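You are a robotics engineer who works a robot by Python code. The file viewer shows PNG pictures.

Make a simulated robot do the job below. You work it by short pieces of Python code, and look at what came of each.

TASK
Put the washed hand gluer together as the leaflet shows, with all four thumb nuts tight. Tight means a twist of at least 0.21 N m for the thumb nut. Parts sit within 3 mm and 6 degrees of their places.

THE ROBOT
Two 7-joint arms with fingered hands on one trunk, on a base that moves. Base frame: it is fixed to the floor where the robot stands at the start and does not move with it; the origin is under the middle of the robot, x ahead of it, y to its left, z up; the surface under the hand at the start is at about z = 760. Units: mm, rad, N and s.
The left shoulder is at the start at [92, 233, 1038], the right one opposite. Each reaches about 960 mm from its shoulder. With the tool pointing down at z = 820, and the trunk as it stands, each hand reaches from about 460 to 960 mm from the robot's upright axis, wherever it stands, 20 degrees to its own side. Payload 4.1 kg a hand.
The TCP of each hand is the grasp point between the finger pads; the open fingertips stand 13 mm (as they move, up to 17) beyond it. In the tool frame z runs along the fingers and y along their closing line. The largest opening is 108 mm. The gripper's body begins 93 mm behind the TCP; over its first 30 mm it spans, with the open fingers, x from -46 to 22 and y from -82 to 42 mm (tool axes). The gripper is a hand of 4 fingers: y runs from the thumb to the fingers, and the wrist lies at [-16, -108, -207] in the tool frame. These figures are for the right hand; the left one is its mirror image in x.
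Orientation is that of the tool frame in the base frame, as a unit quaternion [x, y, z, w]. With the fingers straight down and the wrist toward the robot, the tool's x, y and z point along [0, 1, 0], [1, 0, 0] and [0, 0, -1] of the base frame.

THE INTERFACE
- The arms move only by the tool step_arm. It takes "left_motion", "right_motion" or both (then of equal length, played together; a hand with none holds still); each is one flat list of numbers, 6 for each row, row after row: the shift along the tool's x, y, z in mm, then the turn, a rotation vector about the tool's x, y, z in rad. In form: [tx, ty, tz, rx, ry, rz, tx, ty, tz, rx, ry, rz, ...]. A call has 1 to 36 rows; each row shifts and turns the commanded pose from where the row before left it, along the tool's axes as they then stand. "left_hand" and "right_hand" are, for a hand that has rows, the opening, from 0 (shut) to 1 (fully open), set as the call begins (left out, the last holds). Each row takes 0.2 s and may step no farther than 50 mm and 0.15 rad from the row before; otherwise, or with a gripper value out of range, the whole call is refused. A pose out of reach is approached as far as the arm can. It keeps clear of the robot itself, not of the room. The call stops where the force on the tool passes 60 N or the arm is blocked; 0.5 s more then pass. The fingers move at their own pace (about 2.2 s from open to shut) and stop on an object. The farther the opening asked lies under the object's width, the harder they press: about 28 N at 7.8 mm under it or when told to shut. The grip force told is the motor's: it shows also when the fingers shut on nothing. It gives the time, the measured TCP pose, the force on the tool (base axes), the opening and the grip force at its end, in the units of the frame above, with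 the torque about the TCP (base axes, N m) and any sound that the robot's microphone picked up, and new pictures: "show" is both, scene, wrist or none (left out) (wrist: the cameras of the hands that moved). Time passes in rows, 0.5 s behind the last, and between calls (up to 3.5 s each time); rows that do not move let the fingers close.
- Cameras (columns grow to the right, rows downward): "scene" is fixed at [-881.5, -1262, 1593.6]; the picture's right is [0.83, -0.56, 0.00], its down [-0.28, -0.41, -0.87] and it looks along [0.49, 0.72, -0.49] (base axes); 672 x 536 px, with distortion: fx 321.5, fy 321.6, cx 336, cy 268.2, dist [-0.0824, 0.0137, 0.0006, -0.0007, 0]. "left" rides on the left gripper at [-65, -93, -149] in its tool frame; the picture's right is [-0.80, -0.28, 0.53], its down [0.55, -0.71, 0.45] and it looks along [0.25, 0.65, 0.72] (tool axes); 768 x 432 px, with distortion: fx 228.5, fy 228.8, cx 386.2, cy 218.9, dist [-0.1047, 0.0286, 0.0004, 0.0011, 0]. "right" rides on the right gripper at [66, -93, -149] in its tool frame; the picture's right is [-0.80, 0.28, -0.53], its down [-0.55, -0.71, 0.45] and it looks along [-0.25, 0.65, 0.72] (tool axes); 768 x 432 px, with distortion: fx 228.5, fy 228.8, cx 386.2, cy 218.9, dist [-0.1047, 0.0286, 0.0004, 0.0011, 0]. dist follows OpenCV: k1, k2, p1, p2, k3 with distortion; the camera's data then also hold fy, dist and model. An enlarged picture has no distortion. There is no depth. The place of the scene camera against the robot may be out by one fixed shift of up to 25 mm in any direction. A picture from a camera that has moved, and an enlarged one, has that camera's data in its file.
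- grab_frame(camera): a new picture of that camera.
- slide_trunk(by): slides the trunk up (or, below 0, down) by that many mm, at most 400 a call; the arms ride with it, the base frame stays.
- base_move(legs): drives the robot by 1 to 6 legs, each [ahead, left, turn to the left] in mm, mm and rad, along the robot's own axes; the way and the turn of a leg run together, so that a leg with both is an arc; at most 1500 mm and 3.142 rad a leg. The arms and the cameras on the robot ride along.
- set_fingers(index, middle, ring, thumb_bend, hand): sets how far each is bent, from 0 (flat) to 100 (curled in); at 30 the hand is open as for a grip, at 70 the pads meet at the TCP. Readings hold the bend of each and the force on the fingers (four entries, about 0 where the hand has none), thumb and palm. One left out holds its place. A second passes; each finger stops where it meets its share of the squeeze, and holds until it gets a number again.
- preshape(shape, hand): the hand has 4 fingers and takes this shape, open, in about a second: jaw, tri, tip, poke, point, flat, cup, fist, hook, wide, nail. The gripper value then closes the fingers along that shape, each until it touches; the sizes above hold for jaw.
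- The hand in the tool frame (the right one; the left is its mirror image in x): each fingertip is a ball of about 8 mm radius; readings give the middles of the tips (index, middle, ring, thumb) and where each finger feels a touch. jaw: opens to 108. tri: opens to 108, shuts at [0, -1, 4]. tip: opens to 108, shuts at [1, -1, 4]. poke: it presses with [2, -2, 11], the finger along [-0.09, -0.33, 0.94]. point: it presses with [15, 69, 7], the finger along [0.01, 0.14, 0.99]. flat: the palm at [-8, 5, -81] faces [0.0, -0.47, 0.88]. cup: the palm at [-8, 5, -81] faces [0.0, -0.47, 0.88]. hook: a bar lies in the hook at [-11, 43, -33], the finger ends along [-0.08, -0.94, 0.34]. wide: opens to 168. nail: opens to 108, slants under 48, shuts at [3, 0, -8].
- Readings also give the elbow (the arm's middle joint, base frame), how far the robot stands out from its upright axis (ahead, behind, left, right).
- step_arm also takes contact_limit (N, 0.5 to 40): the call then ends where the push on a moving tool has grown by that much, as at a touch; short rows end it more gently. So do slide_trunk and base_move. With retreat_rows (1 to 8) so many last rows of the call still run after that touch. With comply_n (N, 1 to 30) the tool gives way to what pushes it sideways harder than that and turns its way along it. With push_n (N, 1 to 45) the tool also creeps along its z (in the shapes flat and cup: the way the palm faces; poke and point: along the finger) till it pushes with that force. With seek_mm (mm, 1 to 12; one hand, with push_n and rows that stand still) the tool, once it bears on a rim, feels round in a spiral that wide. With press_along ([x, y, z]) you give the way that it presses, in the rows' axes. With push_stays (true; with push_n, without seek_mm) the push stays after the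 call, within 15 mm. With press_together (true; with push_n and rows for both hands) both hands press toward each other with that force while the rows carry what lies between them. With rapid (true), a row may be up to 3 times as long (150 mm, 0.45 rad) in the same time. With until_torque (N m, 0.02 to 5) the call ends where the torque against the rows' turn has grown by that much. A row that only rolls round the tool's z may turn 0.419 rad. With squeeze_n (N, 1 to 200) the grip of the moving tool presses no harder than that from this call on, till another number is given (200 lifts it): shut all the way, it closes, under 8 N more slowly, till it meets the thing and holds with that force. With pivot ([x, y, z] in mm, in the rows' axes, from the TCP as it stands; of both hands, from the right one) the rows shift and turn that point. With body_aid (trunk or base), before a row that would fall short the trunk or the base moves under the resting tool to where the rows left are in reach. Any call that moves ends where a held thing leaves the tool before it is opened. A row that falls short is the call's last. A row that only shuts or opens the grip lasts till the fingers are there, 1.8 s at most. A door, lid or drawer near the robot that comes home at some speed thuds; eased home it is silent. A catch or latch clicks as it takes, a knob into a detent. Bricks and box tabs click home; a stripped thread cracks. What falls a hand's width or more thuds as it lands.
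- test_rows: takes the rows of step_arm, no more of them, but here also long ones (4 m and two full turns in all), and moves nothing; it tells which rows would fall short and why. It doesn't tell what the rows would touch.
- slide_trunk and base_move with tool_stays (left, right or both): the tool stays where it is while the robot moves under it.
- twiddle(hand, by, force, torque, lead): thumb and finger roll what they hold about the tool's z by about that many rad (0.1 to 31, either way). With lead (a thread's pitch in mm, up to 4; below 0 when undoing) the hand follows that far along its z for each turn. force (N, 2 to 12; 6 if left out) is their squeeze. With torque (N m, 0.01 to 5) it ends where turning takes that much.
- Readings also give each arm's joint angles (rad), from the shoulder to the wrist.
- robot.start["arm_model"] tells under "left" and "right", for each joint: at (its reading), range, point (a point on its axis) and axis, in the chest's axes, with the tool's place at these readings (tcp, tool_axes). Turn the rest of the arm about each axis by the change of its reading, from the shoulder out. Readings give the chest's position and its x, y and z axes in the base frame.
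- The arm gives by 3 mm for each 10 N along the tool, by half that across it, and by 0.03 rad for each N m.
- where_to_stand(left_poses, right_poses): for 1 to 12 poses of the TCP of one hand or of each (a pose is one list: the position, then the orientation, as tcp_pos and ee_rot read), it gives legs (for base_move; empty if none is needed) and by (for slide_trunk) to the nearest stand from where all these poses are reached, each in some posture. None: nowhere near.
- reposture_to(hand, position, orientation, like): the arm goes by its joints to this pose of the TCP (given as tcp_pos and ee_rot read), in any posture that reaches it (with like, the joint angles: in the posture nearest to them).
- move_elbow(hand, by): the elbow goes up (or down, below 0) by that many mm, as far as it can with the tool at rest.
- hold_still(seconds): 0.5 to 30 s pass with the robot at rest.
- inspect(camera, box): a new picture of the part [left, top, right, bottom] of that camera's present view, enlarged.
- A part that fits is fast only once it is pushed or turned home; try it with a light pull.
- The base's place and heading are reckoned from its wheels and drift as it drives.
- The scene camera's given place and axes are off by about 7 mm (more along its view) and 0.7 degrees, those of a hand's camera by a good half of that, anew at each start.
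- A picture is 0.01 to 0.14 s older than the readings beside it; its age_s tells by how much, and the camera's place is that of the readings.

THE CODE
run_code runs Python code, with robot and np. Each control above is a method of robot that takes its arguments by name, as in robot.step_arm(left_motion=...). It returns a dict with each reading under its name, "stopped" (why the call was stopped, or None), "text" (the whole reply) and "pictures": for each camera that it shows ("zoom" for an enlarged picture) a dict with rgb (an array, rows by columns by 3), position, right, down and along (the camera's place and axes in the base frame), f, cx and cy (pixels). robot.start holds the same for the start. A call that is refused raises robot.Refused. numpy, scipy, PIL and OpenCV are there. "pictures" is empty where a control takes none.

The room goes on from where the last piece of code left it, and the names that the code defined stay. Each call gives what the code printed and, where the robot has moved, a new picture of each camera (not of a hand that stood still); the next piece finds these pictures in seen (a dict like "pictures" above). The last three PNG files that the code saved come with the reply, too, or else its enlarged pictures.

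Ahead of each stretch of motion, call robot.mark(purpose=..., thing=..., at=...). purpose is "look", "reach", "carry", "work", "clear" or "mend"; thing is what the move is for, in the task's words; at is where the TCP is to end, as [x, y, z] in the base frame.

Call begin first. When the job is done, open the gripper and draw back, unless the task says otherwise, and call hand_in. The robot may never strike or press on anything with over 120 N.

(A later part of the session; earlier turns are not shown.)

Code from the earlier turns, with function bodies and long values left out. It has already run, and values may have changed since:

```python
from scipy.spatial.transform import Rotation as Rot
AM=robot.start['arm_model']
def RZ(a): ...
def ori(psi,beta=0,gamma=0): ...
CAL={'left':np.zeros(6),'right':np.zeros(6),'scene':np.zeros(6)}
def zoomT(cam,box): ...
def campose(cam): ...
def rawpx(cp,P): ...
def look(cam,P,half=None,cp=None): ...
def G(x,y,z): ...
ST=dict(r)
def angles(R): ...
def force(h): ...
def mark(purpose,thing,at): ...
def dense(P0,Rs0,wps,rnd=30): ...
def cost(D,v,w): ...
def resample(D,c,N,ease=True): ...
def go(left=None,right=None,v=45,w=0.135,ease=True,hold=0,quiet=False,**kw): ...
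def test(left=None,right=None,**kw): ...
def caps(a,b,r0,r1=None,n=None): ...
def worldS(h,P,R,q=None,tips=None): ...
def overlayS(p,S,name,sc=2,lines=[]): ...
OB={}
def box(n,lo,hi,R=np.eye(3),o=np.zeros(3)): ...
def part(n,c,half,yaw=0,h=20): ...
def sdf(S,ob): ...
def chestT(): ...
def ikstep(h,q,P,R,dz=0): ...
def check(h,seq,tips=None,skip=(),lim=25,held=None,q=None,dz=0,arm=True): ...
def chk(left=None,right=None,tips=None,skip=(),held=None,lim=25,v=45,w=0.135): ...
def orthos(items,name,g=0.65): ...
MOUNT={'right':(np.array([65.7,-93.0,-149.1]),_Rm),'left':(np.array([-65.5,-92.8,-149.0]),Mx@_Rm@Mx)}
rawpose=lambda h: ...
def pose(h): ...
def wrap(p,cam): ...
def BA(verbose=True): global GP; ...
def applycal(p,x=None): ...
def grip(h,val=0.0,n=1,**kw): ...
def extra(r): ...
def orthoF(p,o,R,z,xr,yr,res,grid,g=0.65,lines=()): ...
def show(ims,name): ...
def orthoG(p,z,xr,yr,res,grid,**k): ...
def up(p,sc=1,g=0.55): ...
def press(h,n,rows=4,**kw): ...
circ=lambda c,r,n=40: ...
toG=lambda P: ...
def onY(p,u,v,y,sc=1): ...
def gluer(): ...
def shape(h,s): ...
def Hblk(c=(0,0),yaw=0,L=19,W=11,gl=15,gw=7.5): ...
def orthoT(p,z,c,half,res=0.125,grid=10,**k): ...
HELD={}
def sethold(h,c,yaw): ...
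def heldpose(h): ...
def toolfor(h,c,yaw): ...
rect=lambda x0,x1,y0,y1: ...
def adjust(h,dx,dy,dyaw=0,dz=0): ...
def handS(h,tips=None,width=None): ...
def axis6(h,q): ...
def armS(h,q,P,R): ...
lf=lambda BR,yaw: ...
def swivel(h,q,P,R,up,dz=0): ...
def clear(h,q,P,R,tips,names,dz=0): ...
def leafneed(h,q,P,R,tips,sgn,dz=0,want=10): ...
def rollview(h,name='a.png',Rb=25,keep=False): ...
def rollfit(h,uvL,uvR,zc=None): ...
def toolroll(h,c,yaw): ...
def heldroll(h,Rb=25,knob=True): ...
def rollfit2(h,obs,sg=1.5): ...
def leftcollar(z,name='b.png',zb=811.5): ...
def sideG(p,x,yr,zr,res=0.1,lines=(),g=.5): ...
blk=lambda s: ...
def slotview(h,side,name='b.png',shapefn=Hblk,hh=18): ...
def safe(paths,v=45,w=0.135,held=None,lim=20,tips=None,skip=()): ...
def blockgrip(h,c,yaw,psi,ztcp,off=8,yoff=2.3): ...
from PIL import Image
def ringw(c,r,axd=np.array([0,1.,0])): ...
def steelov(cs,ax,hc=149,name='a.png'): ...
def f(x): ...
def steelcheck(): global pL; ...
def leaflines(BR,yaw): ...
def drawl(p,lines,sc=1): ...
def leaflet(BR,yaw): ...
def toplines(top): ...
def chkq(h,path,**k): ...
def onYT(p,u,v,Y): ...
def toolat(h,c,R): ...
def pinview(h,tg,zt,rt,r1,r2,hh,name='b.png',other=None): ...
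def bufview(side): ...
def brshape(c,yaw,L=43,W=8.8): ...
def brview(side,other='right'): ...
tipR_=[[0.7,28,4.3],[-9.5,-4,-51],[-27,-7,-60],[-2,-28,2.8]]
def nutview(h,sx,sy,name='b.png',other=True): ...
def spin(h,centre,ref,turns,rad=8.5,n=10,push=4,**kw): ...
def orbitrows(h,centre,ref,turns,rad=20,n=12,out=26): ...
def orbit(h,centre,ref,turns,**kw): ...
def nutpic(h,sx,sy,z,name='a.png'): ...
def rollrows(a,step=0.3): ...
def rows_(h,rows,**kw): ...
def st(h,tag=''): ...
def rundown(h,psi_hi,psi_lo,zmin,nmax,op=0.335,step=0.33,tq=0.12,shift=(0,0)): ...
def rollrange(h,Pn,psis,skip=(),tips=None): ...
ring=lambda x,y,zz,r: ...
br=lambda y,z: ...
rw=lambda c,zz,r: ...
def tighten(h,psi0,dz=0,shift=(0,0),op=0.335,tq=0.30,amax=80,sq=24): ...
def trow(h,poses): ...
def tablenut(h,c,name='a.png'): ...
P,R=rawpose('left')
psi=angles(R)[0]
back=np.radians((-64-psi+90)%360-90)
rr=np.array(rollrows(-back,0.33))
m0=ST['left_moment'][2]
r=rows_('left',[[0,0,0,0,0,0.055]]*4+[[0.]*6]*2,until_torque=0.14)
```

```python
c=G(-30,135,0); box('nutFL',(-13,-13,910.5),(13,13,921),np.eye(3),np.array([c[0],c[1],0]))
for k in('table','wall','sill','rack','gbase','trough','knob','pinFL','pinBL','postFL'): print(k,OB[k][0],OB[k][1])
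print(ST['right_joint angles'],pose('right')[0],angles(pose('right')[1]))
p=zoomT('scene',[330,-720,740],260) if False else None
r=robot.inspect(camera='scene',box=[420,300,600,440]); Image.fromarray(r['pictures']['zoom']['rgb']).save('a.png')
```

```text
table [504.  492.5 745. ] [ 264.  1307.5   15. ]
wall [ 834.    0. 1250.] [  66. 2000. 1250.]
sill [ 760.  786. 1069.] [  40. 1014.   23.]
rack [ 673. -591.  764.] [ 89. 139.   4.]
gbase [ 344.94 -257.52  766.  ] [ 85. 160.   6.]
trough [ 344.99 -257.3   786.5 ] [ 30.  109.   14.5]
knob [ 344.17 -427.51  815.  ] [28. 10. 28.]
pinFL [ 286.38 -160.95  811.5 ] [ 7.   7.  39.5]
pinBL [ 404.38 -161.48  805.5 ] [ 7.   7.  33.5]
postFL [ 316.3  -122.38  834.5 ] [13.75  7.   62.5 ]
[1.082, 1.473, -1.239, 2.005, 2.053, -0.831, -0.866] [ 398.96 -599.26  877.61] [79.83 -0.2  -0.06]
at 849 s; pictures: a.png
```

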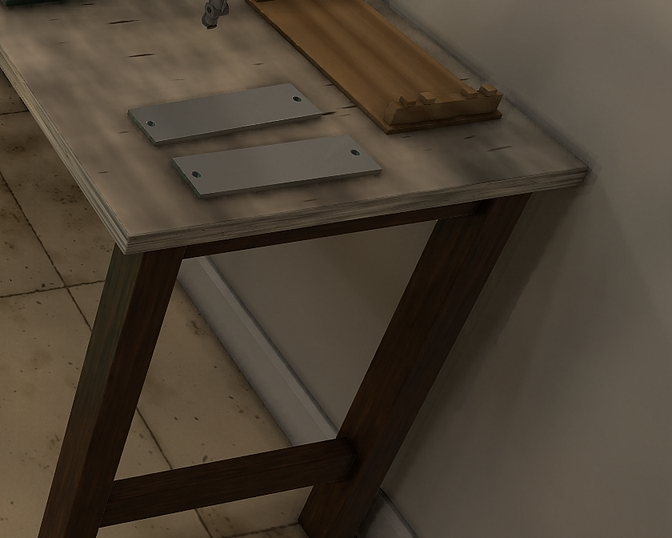

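```python
def hz(th,top=True,pitch=0):
    t=np.radians(th); z=np.array([np.cos(t),np.sin(t),0]); y=np.array([0,0,-1.]) if top else np.array([0,0,1.]); x=np.cross(y,z)
    R=np.c_[x,y,z]
    side=np.cross([0,0,1.],z)
    return Rot.from_rotvec(np.radians(pitch)*side).as_matrix()@R
def ikall(h,P,R,dz=0,dxy=(0,0),n=25,seed=0):
    rg=np.array(AM[h]['range']); rng=np.random.default_rng(seed); sols=[]
    P=np.array(P,float)-[dxy[0],dxy[1],0]
    for i in range(n):
        q=np.array(ST[h+'_joint angles']) if i==0 else rg[:,0]+(rg[:,1]-rg[:,0])*(0.2+0.6*rng.random(7))
        for k in range(7): q,e=ikstep(h,q,P,R,dz)
        if e<1:
            m=np.min(np.minimum(q-rg[:,0],rg[:,1]-q)); sols.append((round(m,2),q.round(2)))
    sols.sort(key=lambda s:-s[0]); return sols
import time; t0=time.time()
print(AM['right']['range'])
for nm,Pp,ths in(('pick from right',[200,-753,763],(60,75,90)),('pick from left',[200,-665,763],(-60,-75,-90)),('back',G(59,-35,836),(150,165,180)),('frontR',G(-59,-35,836),(0,15,30)),('frontL',G(-59,35,836),(0,-15))):
    for th in ths:
        for top in((True,) if nm=='back' else (True,False)):
            s=ikall('right',Pp,hz(th,top),n=8); print(nm,th,'top' if top else 'below',len(s),s[0] if s else '')
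print(time.time()-t0)
```

```text
[[-1.15192, 2.96706], [-0.40143, 2.56563], [-2.56563, 2.56563], [0.03491, 2.51327], [-2.86234, 2.86234], [-2.00713, 2.00713], [-3.00197, 3.00197]]
pick from right 60 top 6 (np.float64(0.51), array([-0.64,  1.29,  0.08,  1.84,  2.32, -0.86,  1.49]))
pick from right 60 below 3 (np.float64(0.01), array([-0.12,  0.76, -0.37,  0.84,  0.05,  2.  ,  0.82]))
pick from right 75 top 6 (np.float64(0.3), array([ 0.17,  1.64, -1.38,  1.58,  0.04,  0.94, -2.7 ]))
pick from right 75 below 0 
pick from right 90 top 7 (np.float64(0.29), array([ 0.48,  1.58, -1.66,  1.41, -0.12,  1.13, -2.71]))
pick from right 90 below 0 
pick from left -60 top 4 (np.float64(0.18), array([-0.5 , -0.22, -0.23,  2.15, -1.06, -1.2 , -2.07]))
pick from left -60 below 1 (np.float64(0.23), array([-0.48, -0.17,  0.17,  1.57, -2.63, -1.3 ,  2.51]))
pick from left -75 top 3 (np.float64(0.16), array([-0.34, -0.24, -0.2 ,  2.04, -1.16, -1.44, -1.89]))
pick from left -75 below 3 (np.float64(0.19), array([-0.37, -0.21,  0.16,  1.47, -2.51, -1.48,  2.26]))
pick from left -90 top 2 (np.float64(0.16), array([ 1.42,  0.69, -2.41,  2.31,  1.13, -1.6 ,  0.54]))
pick from left -90 below 5 (np.float64(0.26), array([-0.25, -0.12, -0.22,  1.66,  0.78,  1.75, -1.54]))
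back 150 top 5 (np.float64(0.12), array([ 1.03,  0.36, -0.93,  0.68, -1.32,  1.89, -2.15]))
back 165 top 2 (np.float64(0.06), array([ 1.25,  0.24, -1.55,  0.37, -0.91,  1.94, -2.53]))
back 180 top 0 
frontR 0 top 2 (np.float64(0.1), array([ 1.78, -0.02, -2.38,  2.41,  0.57, -1.75, -0.  ]))
frontR 0 below 4 (np.float64(0.2), array([-0.29,  0.11, -0.66,  1.69, -2.66, -0.99,  2.43]))
frontR 15 top 4 (np.float64(0.21), array([-0.36, -0.06, -0.96,  2.28, -0.66, -1.21, -2.79]))
frontR 15 below 4 (np.float64(0.29), array([ 0.56,  0.54, -1.8 ,  2.06,  1.34,  1.71, -1.45]))
frontR 30 top 3 (np.float64(0.11), array([-0.19,  0.19, -0.95,  2.4 , -0.34, -1.25, -2.82]))
frontR 30 below 4 (np.float64(0.55), array([ 0.51,  0.64, -1.6 ,  1.68, -1.89, -1.46,  2.35]))
frontL 0 top 4 (np.float64(0.24), array([ 0.09, -0.01, -1.  ,  2.27,  2.44,  1.71,  0.71]))
frontL 0 below 1 (np.float64(0.1), array([-0.52, -0.3 , -0.78,  1.65,  0.04,  0.92, -0.71]))
frontL -15 top 3 (np.float64(0.16), array([ 1.68, -0.09, -2.06,  2.14,  0.92, -1.85, -0.12]))
frontL -15 below 1 (np.float64(0.21), array([-0.24, -0.16, -0.73,  1.42, -2.66, -1.24,  2.15]))
57.443422079086304
at 849 s; pictures: none, as the robot has not moved
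```

```python
def simpath(h,q,P0,R0_,wps,dxy=(0,0),dz=0,step=(45,0.135)):
    D=dense(np.array(P0,float),R0_,wps); c=cost(D,*step); N=max(1,int(np.ceil(c[-1]))); seq=resample(D,c,N,False)
    rg=np.array(AM[h]['range']); emax=0; mm=9; q=np.array(q,float)
    for P,R in seq:
        q,e=ikstep(h,q,P-[dxy[0],dxy[1],0],R,dz); emax=max(emax,e); mm=min(mm,np.min(np.minimum(q-rg[:,0],rg[:,1]-q)))
    for k in range(3): q,e=ikstep(h,q,P-[dxy[0],dxy[1],0],R,dz)
    return q,round(emax,1),round(mm,2),round(np.min(np.minimum(q-rg[:,0],rg[:,1]-q)),2),round(e,1)
def vz(th,g):
    """between hand down (g=0, psi=th+180) and level with the thumb on top (g=90)"""
    return hz(th,True,90-g)
print(angles(vz(60,0)))
P,R=pose('right'); q0=ST['right_joint angles']
for dxy,dz in(((0,0),0),((-200,0),0),((100,0),0)):
    q1,*e=simpath('right',q0,P,R,[([545,-753,775],ori(90)),([358,-753,775],ori(90))],dxy,dz); print(dxy,'push',q1,e)
    q2,*e=simpath('right',q1,[358,-753,775],ori(90),[([330,-790,860],ori(140)),([230,-840,850],vz(30,35)),([170,-820,765],hz(60)),([205,-750,765],hz(60))],dxy,dz); print('  pick',q2,e)
    q3,*e=simpath('right',q2,[205,-750,765],hz(60),[([205,-750,850],hz(60)),([400,-600,950],hz(105)),(G(75,-80,950),hz(145)),(G(52,-31,836),hz(150))],dxy,dz); print('  back',q3,e)
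    for th in(0,-15,-30):
        q3,*e=simpath('right',q2,[205,-750,765],hz(60),[([205,-750,850],hz(60)),([200,-500,880],hz(15)),(G(-80,31,880),hz(th)),(G(-55,31,836),hz(th))],dxy,dz); print('  front',th,q3,e)
```

```text
[-120.    0.    0.]
(0, 0) push [ 0.72  1.45 -1.05  1.62  2.23 -1.08 -1.55] [np.float64(0.3), np.float64(0.55), np.float64(0.63), np.float64(0.0)]
  pick [-0.12  1.68 -1.14  1.78  0.31  0.71 -2.8 ] [np.float64(274.1), np.float64(0.0), np.float64(0.2), np.float64(0.0)]
  back [ 1.14  0.44 -1.36  0.76 -0.93  1.71 -2.18] [np.float64(0.2), np.float64(0.19), np.float64(0.29), np.float64(0.0)]
  front 0 [ 0.27  0.05 -1.37  2.02 -0.68 -1.82 -1.92] [np.float64(221.7), np.float64(0.0), np.float64(0.19), np.float64(0.0)]
  front -15 [ 0.12 -0.16 -1.24  1.82 -0.91 -1.82 -1.93] [np.float64(221.7), np.float64(0.0), np.float64(0.19), np.float64(0.0)]
  front -30 [ 0.06 -0.33 -1.13  1.62 -1.07 -1.86 -1.82] [np.float64(224.7), np.float64(0.0), np.float64(0.07), np.float64(0.0)]
(-200, 0) push [-1.15  2.57  0.6   0.03  2.86 -2.01 -2.53] [np.float64(1036.4), np.float64(0.0), np.float64(0.0), np.float64(741.0)]
  pick [-1.15  2.57  1.25  0.03  2.86 -2.01 -3.  ] [np.float64(780.2), np.float64(0.0), np.float64(0.0), np.float64(700.0)]
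  back [-1.15  2.57  2.57  0.03  2.86 -2.01 -3.  ] [np.float64(952.7), np.float64(0.0), np.float64(0.0), np.float64(952.7)]
  front 0 [ 0.3  -0.21 -0.76  1.63 -0.63 -1.34 -2.32] [np.float64(1228.3), np.float64(0.0), np.float64(0.19), np.float64(0.1)]
  front -15 [ 0.39 -0.29 -0.76  1.44 -0.77 -1.48 -2.05] [np.float64(1228.3), np.float64(0.0), np.float64(0.11), np.float64(0.1)]
  front -30 [ 2.97 -0.4   2.57  2.25  2.86 -1.18 -2.43] [np.float64(894.6), np.float64(0.0), np.float64(0.0), np.float64(857.8)]
(100, 0) push [ 0.6   1.67 -1.11  1.9   2.31 -0.9  -1.63] [np.float64(0.1), np.float64(0.37), np.float64(0.55), np.float64(0.0)]
  pick [-0.81  1.63 -0.56  1.82  0.22  0.75 -2.89] [np.float64(23.8), np.float64(0.0), np.float64(0.12), np.float64(0.2)]
  back [ 0.94  0.59 -1.17  1.27 -1.1   1.59 -1.89] [np.float64(1.4), np.float64(0.0), np.float64(0.41), np.float64(0.0)]
  front 0 [-1.15 -0.4  -0.97  2.19 -2.86  0.1  -1.14] [np.float64(218.0), np.float64(0.0), np.float64(0.0), np.float64(182.0)]
  front -15 [-0.77 -0.35 -1.19  1.85 -1.53 -1.15 -2.1 ] [np.float64(214.3), np.float64(0.0), np.float64(0.05), np.float64(0.2)]
  front -30 [-0.39 -0.36 -1.25  1.7  -1.41 -1.68 -1.85] [np.float64(204.4), np.float64(0.0), np.float64(0.04), np.float64(0.1)]
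at 849 s; pictures: none, as the robot has not moved
```

```python
def tr(h,poses,n=330):
    t=trow(h,poses); t=t.split(h+' fingertips')[0]; return t[:n].replace('\n',' ')
push=[([545,-753,790],ori(90)),([358,-753,775],ori(90))]
up_=[([330,-790,860],ori(140)),([280,-820,860],vz(10,15)),([230,-840,850],vz(35,45)),([170,-820,765],hz(60)),([205,-750,765],hz(60))]
print('pick up-roll:',tr('right',push+up_))
dn_=[([330,-790,860],ori(20)),([280,-820,860],vz(120,20)),([230,-840,850],vz(85,50)),([170,-820,765],hz(60)),([205,-750,765],hz(60))]
print('pick down-roll:',tr('right',push+dn_))
for nm,w in(('up',up_),('dn',dn_)):
    for th in(140,150):
        print(nm,'back',th,tr('right',push+w+[([205,-750,850],hz(60)),([400,-600,950],hz(105)),(G(75,-80,950),hz(th-5)),(G(52,-31,836),hz(th))]))
    for th in(0,-15,-30):
        print(nm,'front',th,tr('right',push+w+[([205,-750,850],hz(60)),([220,-550,880],hz(20)),(G(-80,31,880),hz(th)),(G(-55,31,836),hz(th))]))
```

```text
pick up-roll: right hand would fall short: row 5, 6, 7 (row 5: joint 7 at its end (1 is at the shoulder); short by 27.0 mm and 0.349 rad; another posture of the arm reaches the last pose; with body_aid the robot looks for a place from which the rows are in reach) 
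pick down-roll: every row is in reach 
up back 140 right hand would fall short: row 5, 6, 7, 8, 9, 10, 11 (row 5: joint 7 at its end (1 is at the shoulder); short by 27.0 mm and 0.349 rad; another posture of the arm reaches the last pose; with body_aid the robot looks for a place from which the rows are in reach) 
up back 150 right hand would fall short: row 5, 6, 7, 8, 9, 10, 11 (row 5: joint 7 at its end (1 is at the shoulder); short by 27.0 mm and 0.349 rad; another posture of the arm reaches the last pose; with body_aid the robot looks for a place from which the rows are in reach) 
up front 0 right hand would fall short: row 5, 6, 7, 8, 9, 10, 11 (row 5: joint 7 at its end (1 is at the shoulder); short by 27.0 mm and 0.349 rad; another posture of the arm reaches the last pose; with body_aid the robot looks for a place from which the rows are in reach) 
up front -15 right hand would fall short: row 5, 6, 7, 8, 9, 10, 11 (row 5: joint 7 at its end (1 is at the shoulder); short by 27.0 mm and 0.349 rad; another posture of the arm reaches the last pose; with body_aid the robot looks for a place from which the rows are in reach) 
up front -30 right hand would fall short: row 5, 6, 7, 8, 9, 10, 11 (row 5: joint 7 at its end (1 is at the shoulder); short by 27.0 mm and 0.349 rad; another posture of the arm reaches the last pose; with body_aid the robot looks for a place from which the rows are in reach) 
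dn back 140 every row is in reach 
dn back 150 every row is in reach 
dn front 0 right hand would fall short: row 9, 10, 11 (row 9: joint 4 at its end (1 is at the shoulder); short by 108.0 mm and 0.367 rad; another posture of the arm reaches the last pose; with body_aid the robot looks for a place from which the rows are in reach) 
dn front -15 right hand would fall short: row 9, 10, 11 (row 9: joint 4 at its end (1 is at the shoulder); short by 108.0 mm and 0.367 rad; another posture of the arm reaches the last pose; with body_aid the robot looks for a place from which the rows are in reach) 
dn front -30 right hand would fall short: row 9, 10, 11 (row 9: joint 4 at its end (1 is at the shoulder); short by 108.0 mm and 0.367 rad; another posture of the arm reaches the last pose; with body_aid the robot looks for a place from which the rows are in reach)
at 849 s; pictures: scene
```

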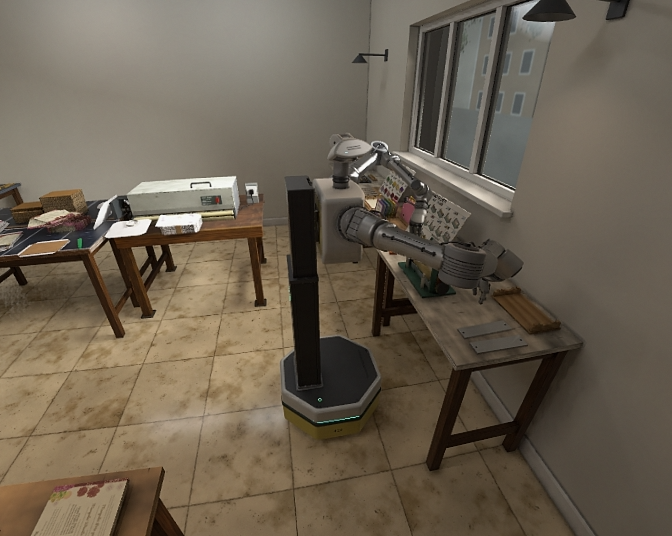

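```python
def sh(poses,d): return [(np.array(p,float)+d,R) for p,R in poses]
for d in([0,0,-120],[0,0,-220],[150,0,0],[250,0,0],[150,0,-100],[150,-150,0],[0,-200,-100]):
    d=np.array(d,float)
    for th in(0,-15,-30):
        print(d,th,tr('right',push+dn_+[([205,-750,850],hz(60))]+sh([([205,-750,850],hz(60)),([220,-550,880],hz(25)),(G(-80,31,880),hz(th)),(G(-55,31,836),hz(th))],d),150))
for th in(70,80,90):
    print('pick',th,tr('right',push+dn_+[([205,-750,765],hz(th))]))
```

```text
[   0.    0. -120.] 0 right hand would fall short: row 11, 12 (row 11: the arm would meet the robot's body; short by 239.0 mm and 0.314 rad; another posture of the arm reac
[   0.    0. -120.] -15 right hand would fall short: row 11, 12 (row 11: the arm would meet the robot's body; short by 256.0 mm and 0.559 rad; another posture of the arm reac
[   0.    0. -120.] -30 right hand would fall short: row 11, 12 (row 11: the arm would meet the robot's body; short by 267.0 mm and 0.785 rad; another posture of the arm reac
[   0.    0. -220.] 0 every row is in reach 
[   0.    0. -220.] -15 every row is in reach 
[   0.    0. -220.] -30 right hand would fall short: row 11 (row 11: the arm would meet the robot's body; short by 9.0 mm and 0.017 rad; another posture of the arm reaches th
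[150.   0.   0.] 0 right hand would fall short: row 10, 11, 12 (row 10: joint 4, 7 at its end (1 is at the shoulder); short by 7.0 mm and 0.017 rad; another posture of t
[150.   0.   0.] -15 right hand would fall short: row 10, 11, 12 (row 10: joint 4, 7 at its end (1 is at the shoulder); short by 7.0 mm and 0.017 rad; the last pose is in 
[150.   0.   0.] -30 right hand would fall short: row 10, 11, 12 (row 10: joint 4, 7 at its end (1 is at the shoulder); short by 7.0 mm and 0.017 rad; the last pose is in 
[250.   0.   0.] 0 right hand would fall short: row 11, 12 (row 11: the arm would meet the robot's body; short by 218.0 mm and 0.279 rad; another posture of the arm reac
[250.   0.   0.] -15 right hand would fall short: row 11, 12 (row 11: the arm would meet the robot's body; short by 238.0 mm and 0.524 rad; the last pose is in reach with 
[250.   0.   0.] -30 right hand would fall short: row 11, 12 (row 11: the arm would meet the robot's body; short by 253.0 mm and 0.733 rad; the last pose is in reach with 
[ 150.    0. -100.] 0 right hand would fall short: row 11, 12 (row 11: the arm would meet the robot's body; short by 203.0 mm and 0.262 rad; another posture of the arm reac
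[ 150.    0. -100.] -15 right hand would fall short: row 11, 12 (row 11: the arm would meet the robot's body; short by 228.0 mm and 0.489 rad; another posture of the arm reac
[ 150.    0. -100.] -30 right hand would fall short: row 11, 12 (row 11: the arm would meet the robot's body; short by 245.0 mm and 0.716 rad; another posture of the arm reac
[ 150. -150.    0.] 0 right hand would fall short: row 11, 12 (row 11: the arm would meet the robot's body; short by 124.0 mm and 0.157 rad; another posture of the arm reac
[ 150. -150.    0.] -15 right hand would fall short: row 11, 12 (row 11: the arm would meet the robot's body; short by 164.0 mm and 0.349 rad; another posture of the arm reac
[ 150. -150.    0.] -30 right hand would fall short: row 11, 12 (row 11: the arm would meet the robot's body; short by 189.0 mm and 0.559 rad; another posture of the arm reac
[   0. -200. -100.] 0 right hand would fall short: row 11, 12 (row 11: the arm would meet the robot's body; short by 81.0 mm and 0.122 rad; another posture of the arm reach
[   0. -200. -100.] -15 right hand would fall short: row 11, 12 (row 11: the arm would meet the robot's body; short by 140.0 mm and 0.297 rad; another posture of the arm reac
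[   0. -200. -100.] -30 right hand would fall short: row 11, 12 (row 11: the arm would meet the robot's body; short by 171.0 mm and 0.506 rad; another posture of the arm reac
pick 70 every row is in reach 
pick 80 every row is in reach 
pick 90 every row is in reach
at 849 s; pictures: scene
```

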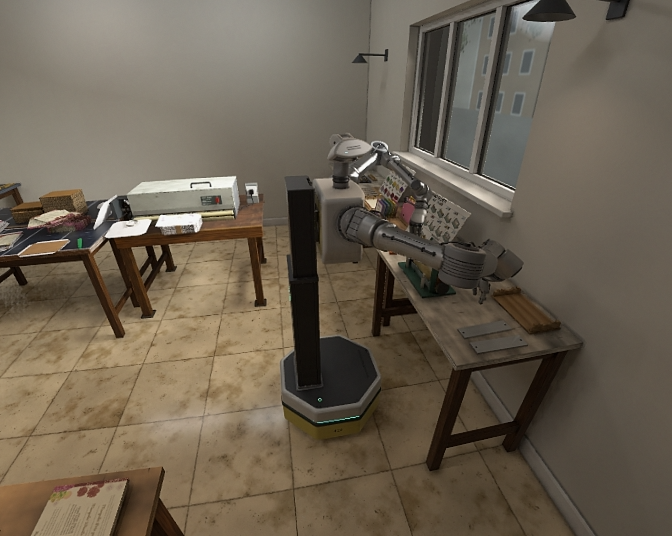

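```python
cp=campose('left'); P,R=pose('left')
print({k:(np.round(v,2) if not isinstance(v,str) else v) for k,v in cp.items() if k!='rgb'})
def camat(h,Pn,Rn):
    cp=dict(applycal(campose(h))); P,R=pose(h); Q=Rn@R.T
    cp['position']=Pn+Q@(np.array(cp['position'])-P)
    for k in('right','down','along'): cp[k]=Q@np.array(cp[k])
    return cp
pins=np.array([G(59,96,840),G(59,-96,840),G(-59,96,852),G(-59,-96,852)])
try:
  for psi in(-70,-90,-110,-130,-150,-170):
    for cx in(-90,-50,-10):
        Rn=ori(psi); camw=G(cx,0,1130); Pn=camw-Rn@[-65,-93,-149]
        uv,z=rawpx(camat('left',Pn,Rn),pins); print(psi,cx,toG(Pn).round(),uv.round().astype(int).tolist())
except Exception as e: print('err',e)
```

```text
Traceback (most recent call last):
  File "code235", line 2, in <module>
    print({k:(np.round(v,2) if not isinstance(v,str) else v) for k,v in cp.items() if k!='rgb'})
              ~~~~~~~~^^^^^
ValueError: setting an array element with a sequence. The requested array has an inhomogeneous shape after 2 dimensions. The detected shape was (2, 3) + inhomogeneous part.
at 849 s; pictures: none, as the robot has not moved
```

```python
def camat(h,Pn,Rn):
    mp,mR=MOUNT[h]; return applycal({'cam':h,'P0':np.array(Pn,float)+Rn@mp,'R0':Rn@mR},x=CAL[h])
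pins=np.array([G(59,96,840),G(59,-96,840),G(-59,96,852),G(-59,-96,852)])
for psi in(-70,-90,-110,-130,-150,-170):
    for cx,cy in((-90,0),(-30,0),(-30,50),(30,50)):
        Rn=ori(psi); camw=G(cx,cy,1130); Pn=camw-Rn@[-65,-93,-149]
        uv,z=rawpx(camat('left',Pn,Rn),pins); print(psi,cx,cy,toG(Pn).round(),uv.round().astype(int).tolist())
```

```text
-70 -90 0 [  3. -65. 981.] [[410, 449], [405, 279], [535, 487], [487, 261]]
-70 -30 0 [ 63. -65. 981.] [[465, 462], [444, 272], [664, 542], [543, 250]]
-70 -30 50 [ 63. -15. 981.] [[458, 400], [440, 239], [601, 414], [529, 212]]
-70 30 50 [123. -15. 981.] [[520, 404], [483, 228], [754, 450], [586, 196]]
-90 -90 0 [-25. -93. 981.] [[454, 532], [391, 322], [604, 525], [464, 279]]
-90 -30 0 [ 35. -93. 981.] [[520, 521], [427, 302], [737, 533], [509, 253]]
-90 -30 50 [ 35. -43. 981.] [[483, 435], [414, 270], [615, 396], [485, 222]]
-90 30 50 [ 95. -43. 981.] [[544, 415], [450, 249], [716, 373], [527, 196]]
-110 -90 0 [ -60. -109.  981.] [[569, 711], [389, 372], [688, 547], [448, 303]]
-110 -30 0 [  -0. -109.  981.] [[620, 606], [420, 339], [759, 473], [481, 265]]
-110 -30 50 [ -0. -59. 981.] [[523, 470], [397, 310], [618, 370], [451, 243]]
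-110 30 50 [ 60. -59. 981.] [[569, 419], [426, 278], [668, 316], [480, 209]]
-130 -90 0 [ -99. -113.  981.] [[995, 1286], [402, 431], [752, 525], [440, 333]]
-130 -30 0 [ -39. -113.  981.] [[791, 714], [424, 380], [730, 395], [459, 285]]
-130 -30 50 [-39. -63. 981.] [[581, 504], [392, 356], [610, 344], [425, 271]]
-130 30 50 [ 21. -63. 981.] [[593, 414], [411, 313], [624, 279], [442, 232]]
-150 -90 0 [-138. -103.  981.] [[2340, 2554], [438, 505], [758, 454], [442, 367]]
-150 -30 0 [ -78. -103.  981.] [[969, 744], [442, 426], [682, 330], [445, 311]]
-150 -30 50 [-78. -53. 981.] [[654, 525], [401, 411], [595, 321], [408, 307]]
-150 30 50 [-18. -53. 981.] [[609, 398], [407, 356], [582, 258], [413, 263]]
-170 -90 0 [-170.  -81.  981.] [[3714, 2947], [523, 640], [719, 376], [455, 403]]
-170 -30 0 [-110.  -81.  981.] [[985, 610], [478, 477], [636, 288], [440, 341]]
-170 -30 50 [-110.  -31.  981.] [[718, 513], [429, 476], [575, 304], [402, 350]]
-170 30 50 [-50. -31. 981.] [[615, 375], [416, 404], [544, 250], [395, 302]]
at 849 s; pictures: none, as the robot has not moved
```

```python
pr=campose('right')
im1=orthoT(pr,760,(330,-700),(130,130),0.4,20); im2=orthoT(pr,766.3,(430,-700),(130,130),0.4,20)
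show([im1,im2],'a.png'); Image.fromarray(pr['rgb']).save('b.png')
```

```text
at 849 s; pictures: a.png, b.png
```

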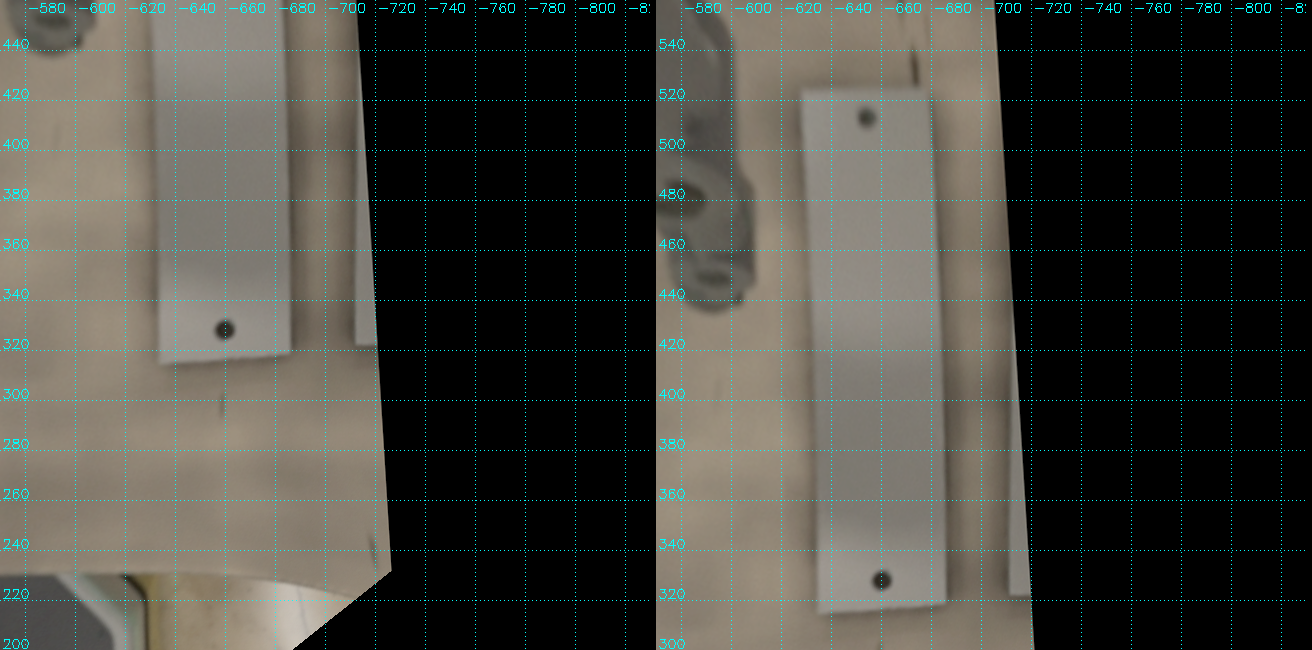

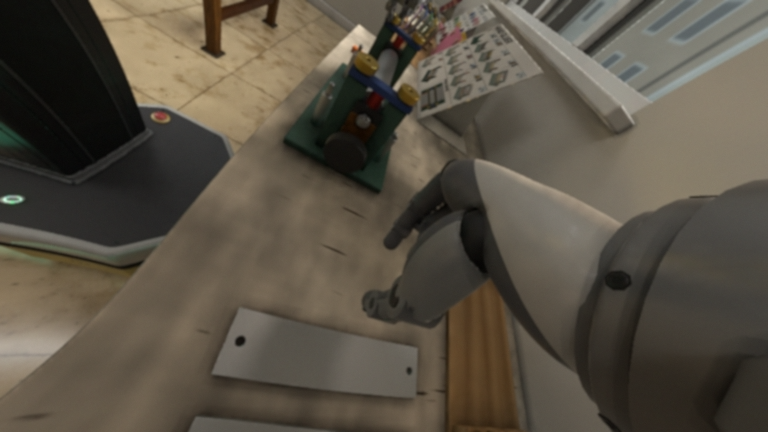

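```python
def platelines(c,yaw):
    Q=RZ(yaw)[:2,:2]; f=lambda pts:[np.array(c[:2])+Q@np.array(p_) for p_ in pts]
    return [f(rect(-108,108,-27.75,27.75)),f(circ((96.2,0),4.5)),f(circ((-96.2,0),4.5))]
p1=zoomT('right',[0,230,300,432]); p2=zoomT('right',[190,280,450,432])
im1=orthoT(p1,760,(260,-670),(60,90),0.25,10); im2=orthoT(p2,766.3,(420,-670),(130,70),0.3,20,lines=platelines((419.5,-665.3),2.2)+platelines((424.4,-753.4),-0.5))
show([im1,im2],'a.png')
```

```text
at 849 s; pictures: a.png
```

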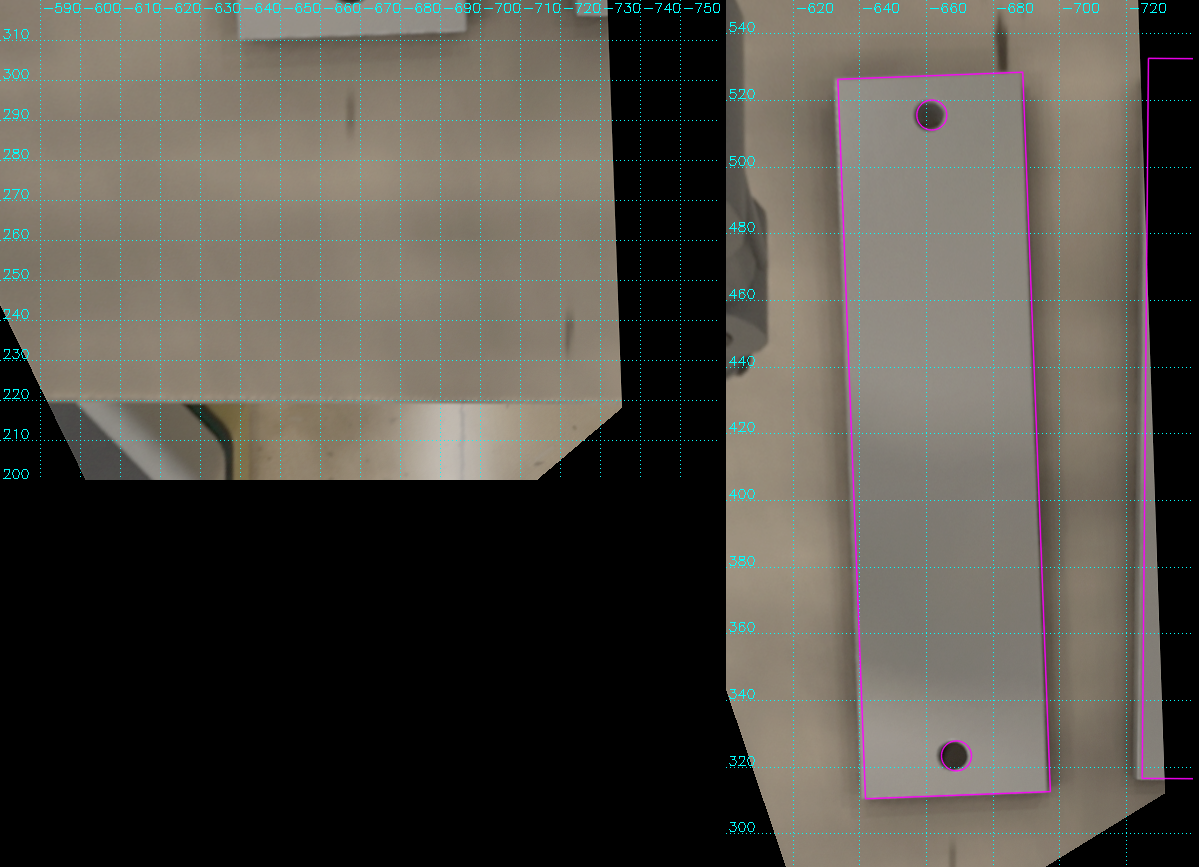

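```python
box('table',(219.5,-815,730),(768,1800,760))
part('t1',(419.5,-665.3),(108,27.75),2.2,6.3); part('t2',(424.4,-753.0),(108,27.75),-0.5,6.3)
HELD.pop('left',None); P,R=pose('left')
Rl=ori(-100); PL=G(20,60,1160)-Rl@[-65,-93,-149]; print(toG(PL), rawpx(camat('left',PL,Rl),pins)[0].round())
pl=[(P+[0,0,45],ori(-118),15),(PL,Rl)]
S1=np.array([542.5,-660.6,775.0])
pr_=[([520,-655,840],ori(90),30),(S1+[0,0,14],ori(92))]
tipC=[[0.7,15,4.3],[-9.5,-4,-60],[-27,-6,-70],[-1.5,-15,3]]
safe({'left':pl},tips=tipR_,skip=('nutFL','studFL')); ok=safe({'right':pr_},tips=tipC)
print(chkq('right',pr_+[(S1,ori(92)),([351,-663,775],ori(90))],tips=tipC,skip=('t1',)))
if ok:
    mark('clear','thumb nut',PL)
    r=rows_('left',[[0.]*6]*2,left_hand=0.38)
    mark('reach','table plate',S1)
    go(left=pl,right=pr_,right_hand=0.13,hold=1)
    p=look('right',[525,-660,766],half=70)
    show([orthoT(p,766.3,(520,-660),(45,45),0.15,10,lines=platelines((419.5,-665.3),2.2)),up(p)],'a.png'); print(ST['right_fingertips'])
```

```text
[  68.33  -42.66 1011.  ] [[538. 405.]
 [435. 268.]
 [645. 336.]
 [495. 212.]]
left rows 8 ik err 0.2 end q [ 1.83  0.84 -1.59  1.88  2.24 -0.75 -0.61] 
   near: {'bridgeL': (16.6, 0, (2, -28, 4))}
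right rows 6 ik err 0.1 end q [ 1.08  0.96 -1.12  1.    2.13 -1.31 -1.53] 
   near: {'table': (14.7, 5, (1, 15, 6)), 't1': (13.7, 5, (1, 15, 6))}
right rows 11 ik err 0.4 end q [ 0.78  1.44 -1.13  1.87  2.11 -0.91 -1.3 ]     near: {'table': (0.7, 6, (1, 15, 6))} 
left P [ 413.35 -302.59 1009.7 ] ang [-99.98  -0.09   0.26] F [ 0.94 -0.69  0.7 ] M [0.02 0.01 0.  ] w 41.1 grip 0.1 ff [0.0, 0.0, 0.0, 0.0, 0.0, 0.0]  
   q [ 1.9   0.83 -1.68  1.88  2.33 -0.69 -0.67] elbow [ 277.   80. 1338.] chest z 1155.7
right P [ 542.08 -662.04  788.56] ang [92.03  0.13  0.14] F [ 0.55  0.23 -0.2 ] M [ 0.01  0.03 -0.03] w 12.8 grip 0.0 ff [0.1, 0.1, 0.1, 0.1, 0.0, 0.1]  
   q [ 1.09  0.98 -1.15  1.03  2.15 -1.29 -1.51] elbow [ 234. -763. 1103.] chest z 1155.7
[[0.5, 14.1, 5.4], [-9.7, -4.5, -50.6], [-27.6, -7.1, -60.9], [0.4, -15.8, 2.9]]
at 854 s; pictures: scene, right, left, a.png
```

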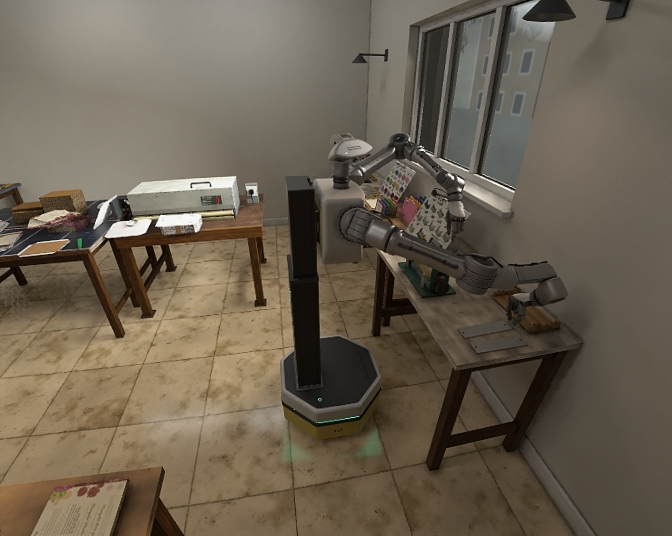

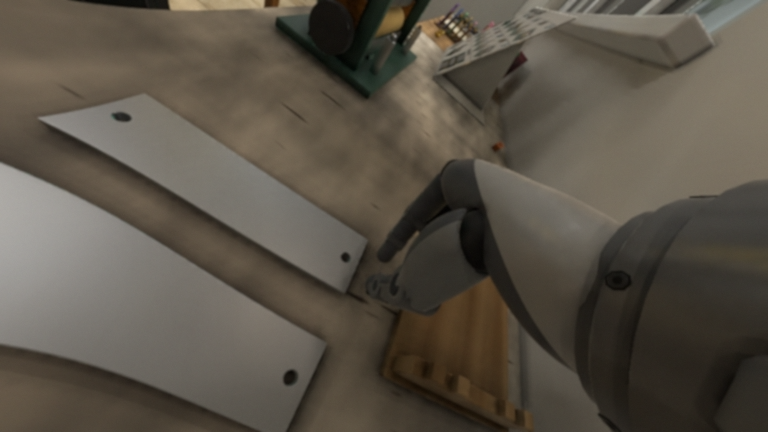

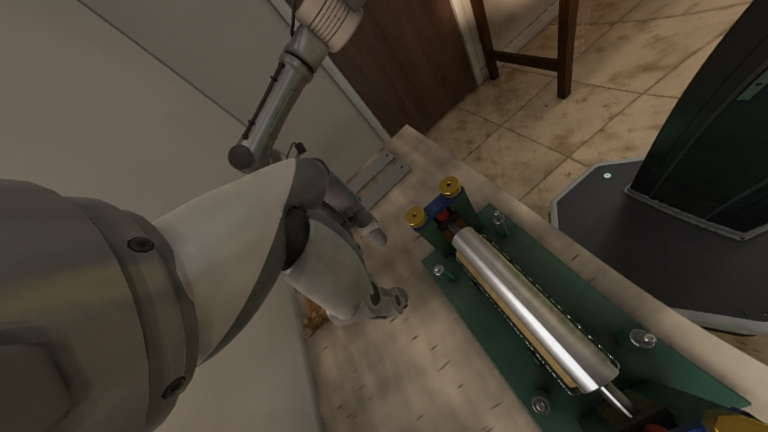

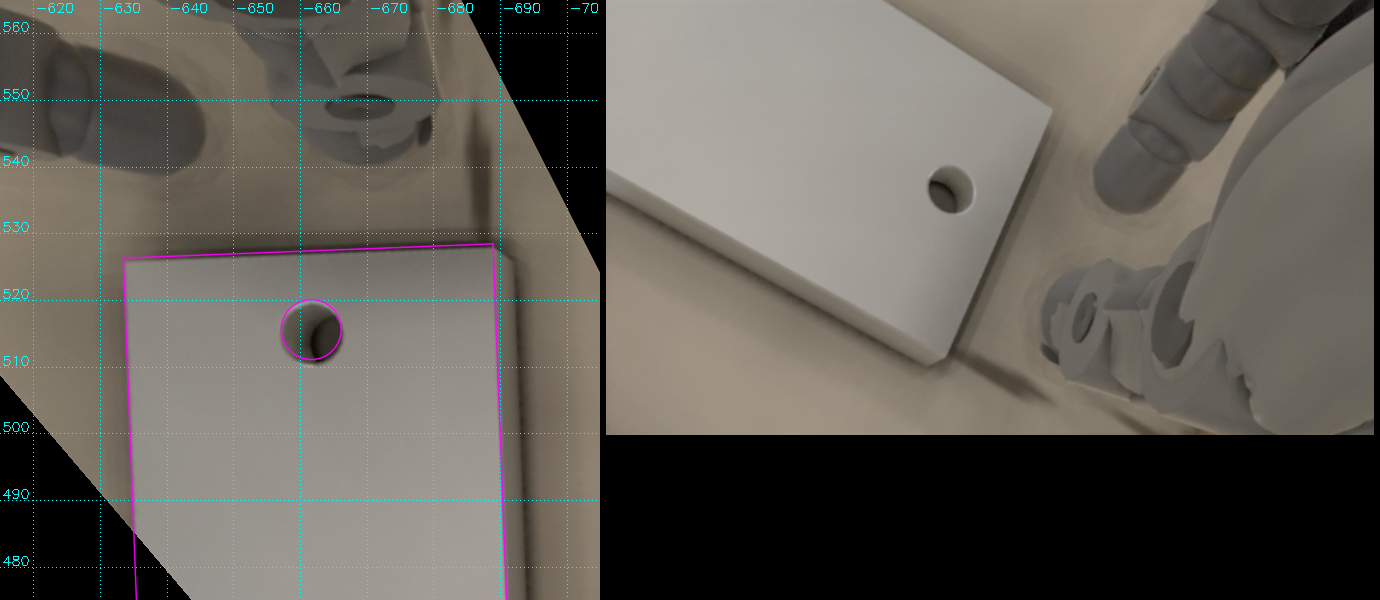

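```python
Rp=ori(92)@Rot.from_euler('x',-3.5,degrees=True).as_matrix()
tp=np.array(ST['right_fingertips']); print((tp@Rp.T)[[0,3]], (tp@(ori(92)@Rot.from_euler('x',3.5,degrees=True).as_matrix()).T)[[0,3]])
go(right=[([541,-660.8,779],Rp),([540.5,-660.8,772],Rp)],v=3,contact_limit=2.5)
print(ST.get('right_touch'))
```

```text
[[ -1.    14.38  -4.53]
 [  0.14 -15.6   -3.86]] [[ -0.98  13.72  -6.25]
 [  0.16 -15.95  -1.93]]
STOPPED stopped in row 8 (right hand): the force on the tool changed by as much as was asked; the commanded pose now lies on the row's line, as far along as the tool got
  >> stopped in row 8 (right hand): the force on the tool changed by as much as was asked; the commanded pose now lies on the row's line, as far along as the tool got
right P [ 540.49 -660.76  774.9 ] ang [92.04 -0.12 -3.61] F [ 0.13 -0.05  0.4 ] M [0.02 0.02 0.  ] w 12.4 grip 0.0 ff [0.0, 0.0, 0.0, 0.0, 0.0, 0.0]  
   q [ 1.05  0.95 -1.1   0.96  2.18 -1.32 -1.59] elbow [ 230. -759. 1086.] chest z 1155.7
None
at 857 s; pictures: scene, right
```

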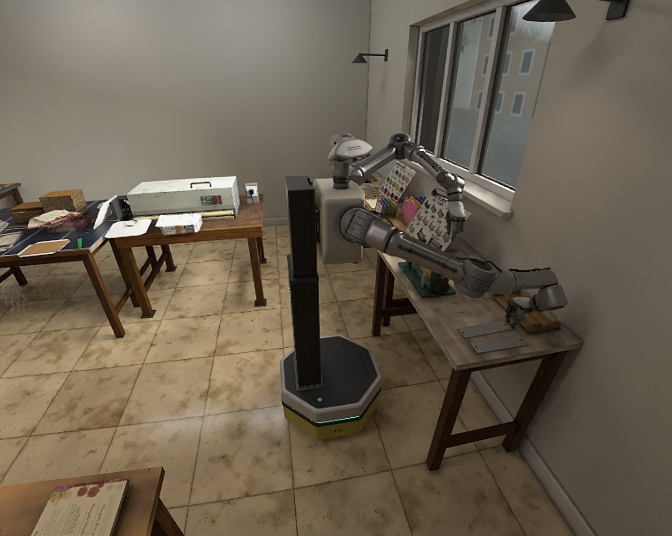

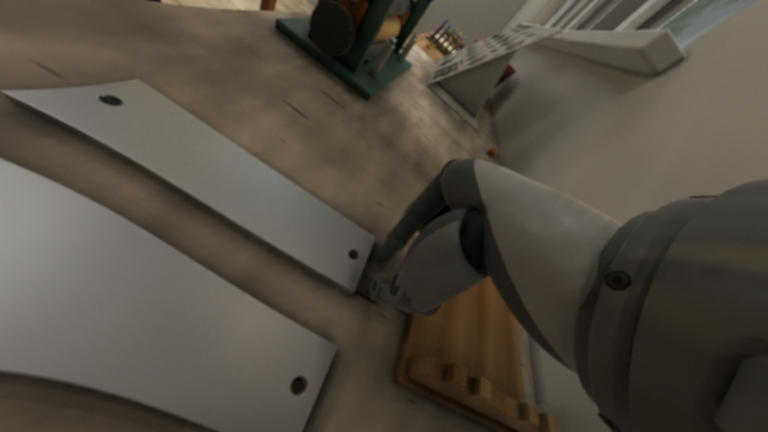

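```python
Rp2=ori(90)@Rot.from_euler('x',-3.5,degrees=True).as_matrix()
mark('work','table plate',[351,-664,775])
go(right=[([530,-661,774.7],Rp,0),([385,-664,774.7],Rp2)],v=15)
def platepic(h,c,yaw,name='a.png',z=766.3,hx=135,hy=60):
    cp=applycal(campose(h)); Q=RZ(yaw); pts=np.array([np.r_[c[:2],z]+Q@[a,b,0] for a in(-120,0,120) for b in(-40,40)]); uv,_=rawpx(cp,pts)
    b=[max(0,uv[:,0].min()),max(0,uv[:,1].min()),min(768,uv[:,0].max()),min(432,uv[:,1].max())]
    p=zoomT(h,b); show([orthoT(p,z,c[:2],(hx,hy),0.28,10,lines=platelines(c,yaw)),up(p)],name); return p
p=platepic('right',(385-6-108,-664),0)
```

```text
right P [ 385.1  -662.99  773.87] ang [90.01  0.03 -3.73] F [0.79 0.98 1.5 ] M [-0.02  0.02 -0.06] w 14.4 grip 0.1 ff [0.2, 0.0, 0.0, 0.1, 2.2, 0.0] [None, None, None, [4.9, -17.4, 11.3]] 
   q [ 0.82  1.37 -1.14  1.71  2.21 -0.97 -1.4 ] elbow [ 104. -864. 1133.] chest z 1158.6
at 860 s; pictures: scene, right, a.png
```

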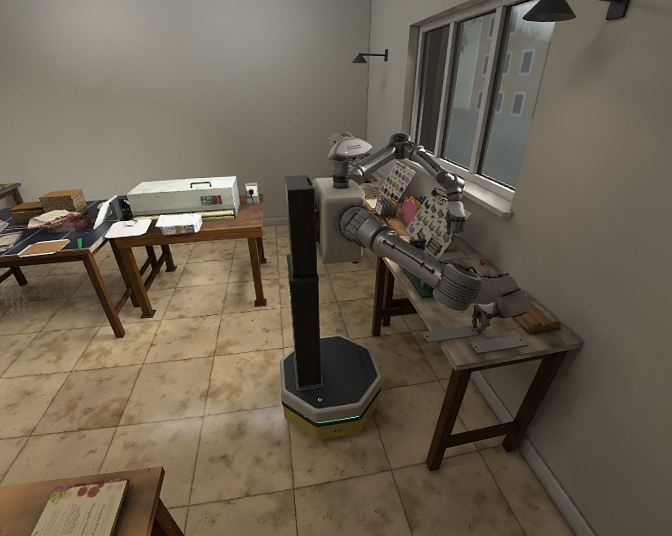

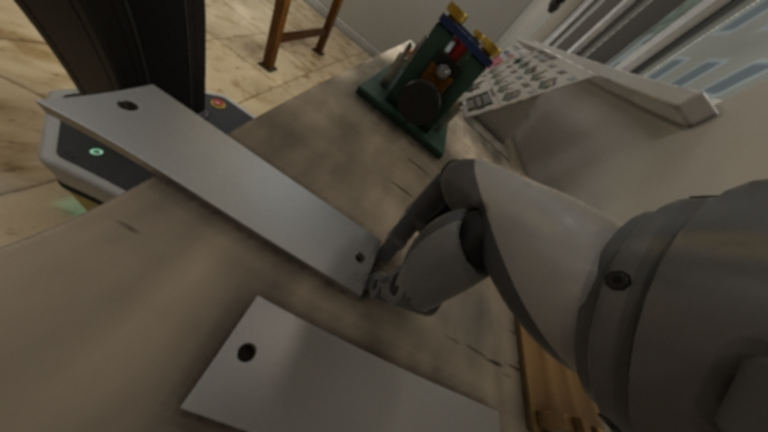

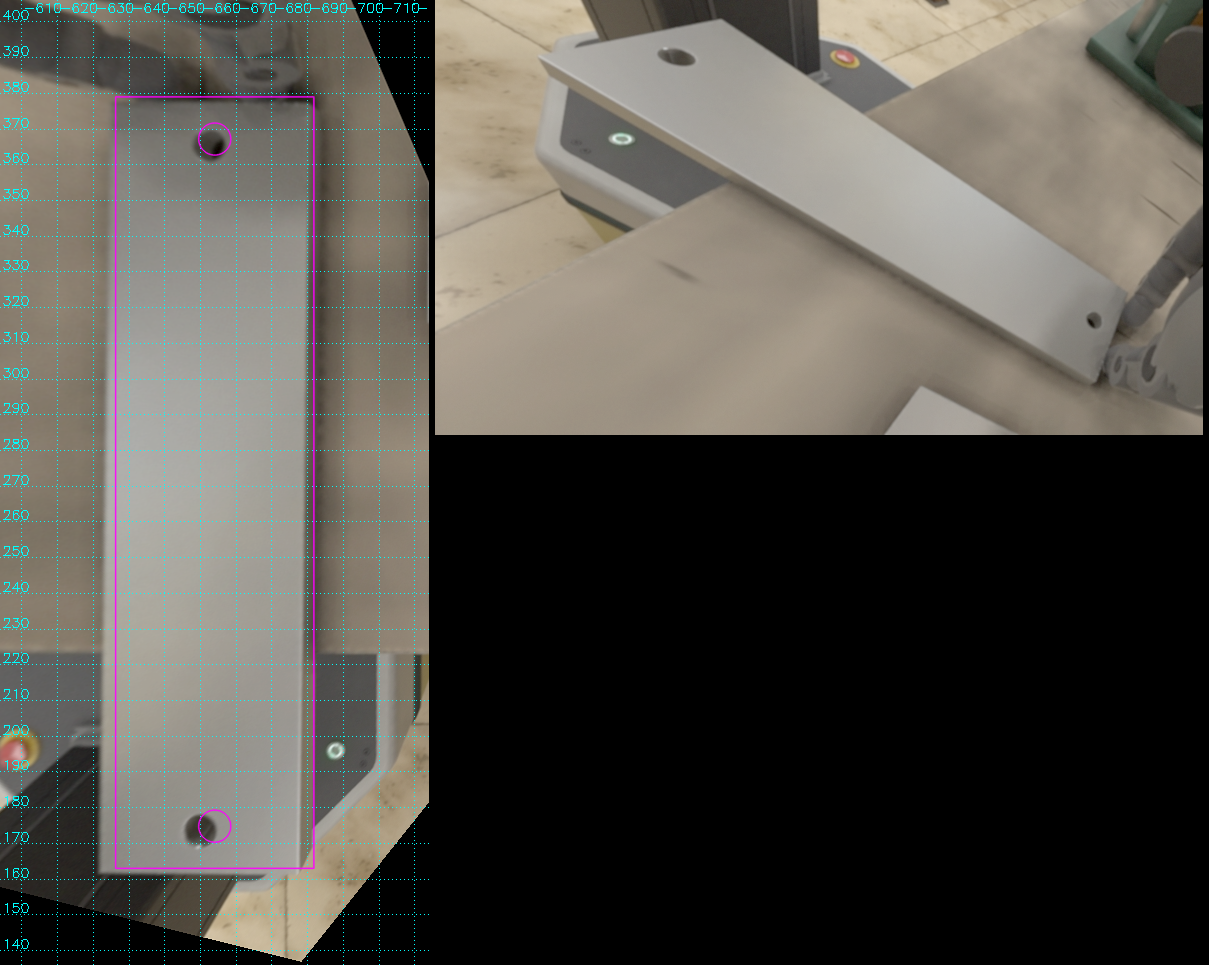

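```python
P,R=pose('right')
go(right=[(P+[-33,0,0.3],R)],v=9)
p=platepic('right',(236.6,-661.5),-0.9,'b.png')
part('t1',(236.6,-661.5),(108,27.75),-0.9,6.3)
P,R=pose('right'); Rp=ori(89.5)@Rot.from_euler('x',-3.5,degrees=True).as_matrix()
S2=np.array([546.5,-753.3,774.7])
path=[(P+[12,-2,22],R,10),([520,-745,805],Rp,20),(S2+[0,0,10],Rp)]
mark('reach','table plate',S2)
if safe({'right':path},skip=('t1',)):
    go(right=path,hold=1)
    p=look('right',[530,-754,766],half=70)
    show([orthoT(p,766.3,(525,-754),(45,45),0.15,10,lines=platelines((424.4,-753.0),-0.5)),up(p)],'a.png')
```

```text
right P [ 353.1  -663.39  773.74] ang [89.96 -0.08 -3.58] F [2.17 0.25 3.6 ] M [-0.04 -0.04  0.02] w 13.2 grip 0.0 ff [0.4, 0.0, 0.0, 0.0, 3.6, 0.1] [[6.9, 14.4, 8.4], None, None, [3.9, -19.2, 11.5]] 
   q [ 0.78  1.44 -1.13  1.82  2.2  -0.91 -1.39] elbow [  80. -874. 1145.] chest z 1158.6
right rows 7 ik err 10.1 end q [ 1.16  0.68 -0.51  0.13  1.58 -1.69 -1.98] 
   near: {'table': (10.6, 6, (0, -16, 4)), 't2': (10.4, 6, (0, -16, 4)), 'rackR': (9.4, 6, (-30, 23, -26))}
TEST: right hand would fall short: row 7 (row 7: the arm is stretched; short by 7.0 mm and 0.0 rad; the last pose is in reach with the trunk moved by -50.0 mm; with body_aid the robot looks for a place from which the rows are in reach)
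right fingertips at the last pose, as now bent (base frame): [[222.0, -890.0, 782.0], [223.0, -915.0, 836.0], [237.0, -925.0, 844.0], [210.0, -919.0, 781.0]]
at 861 s; pictures: scene, right, b.png
```

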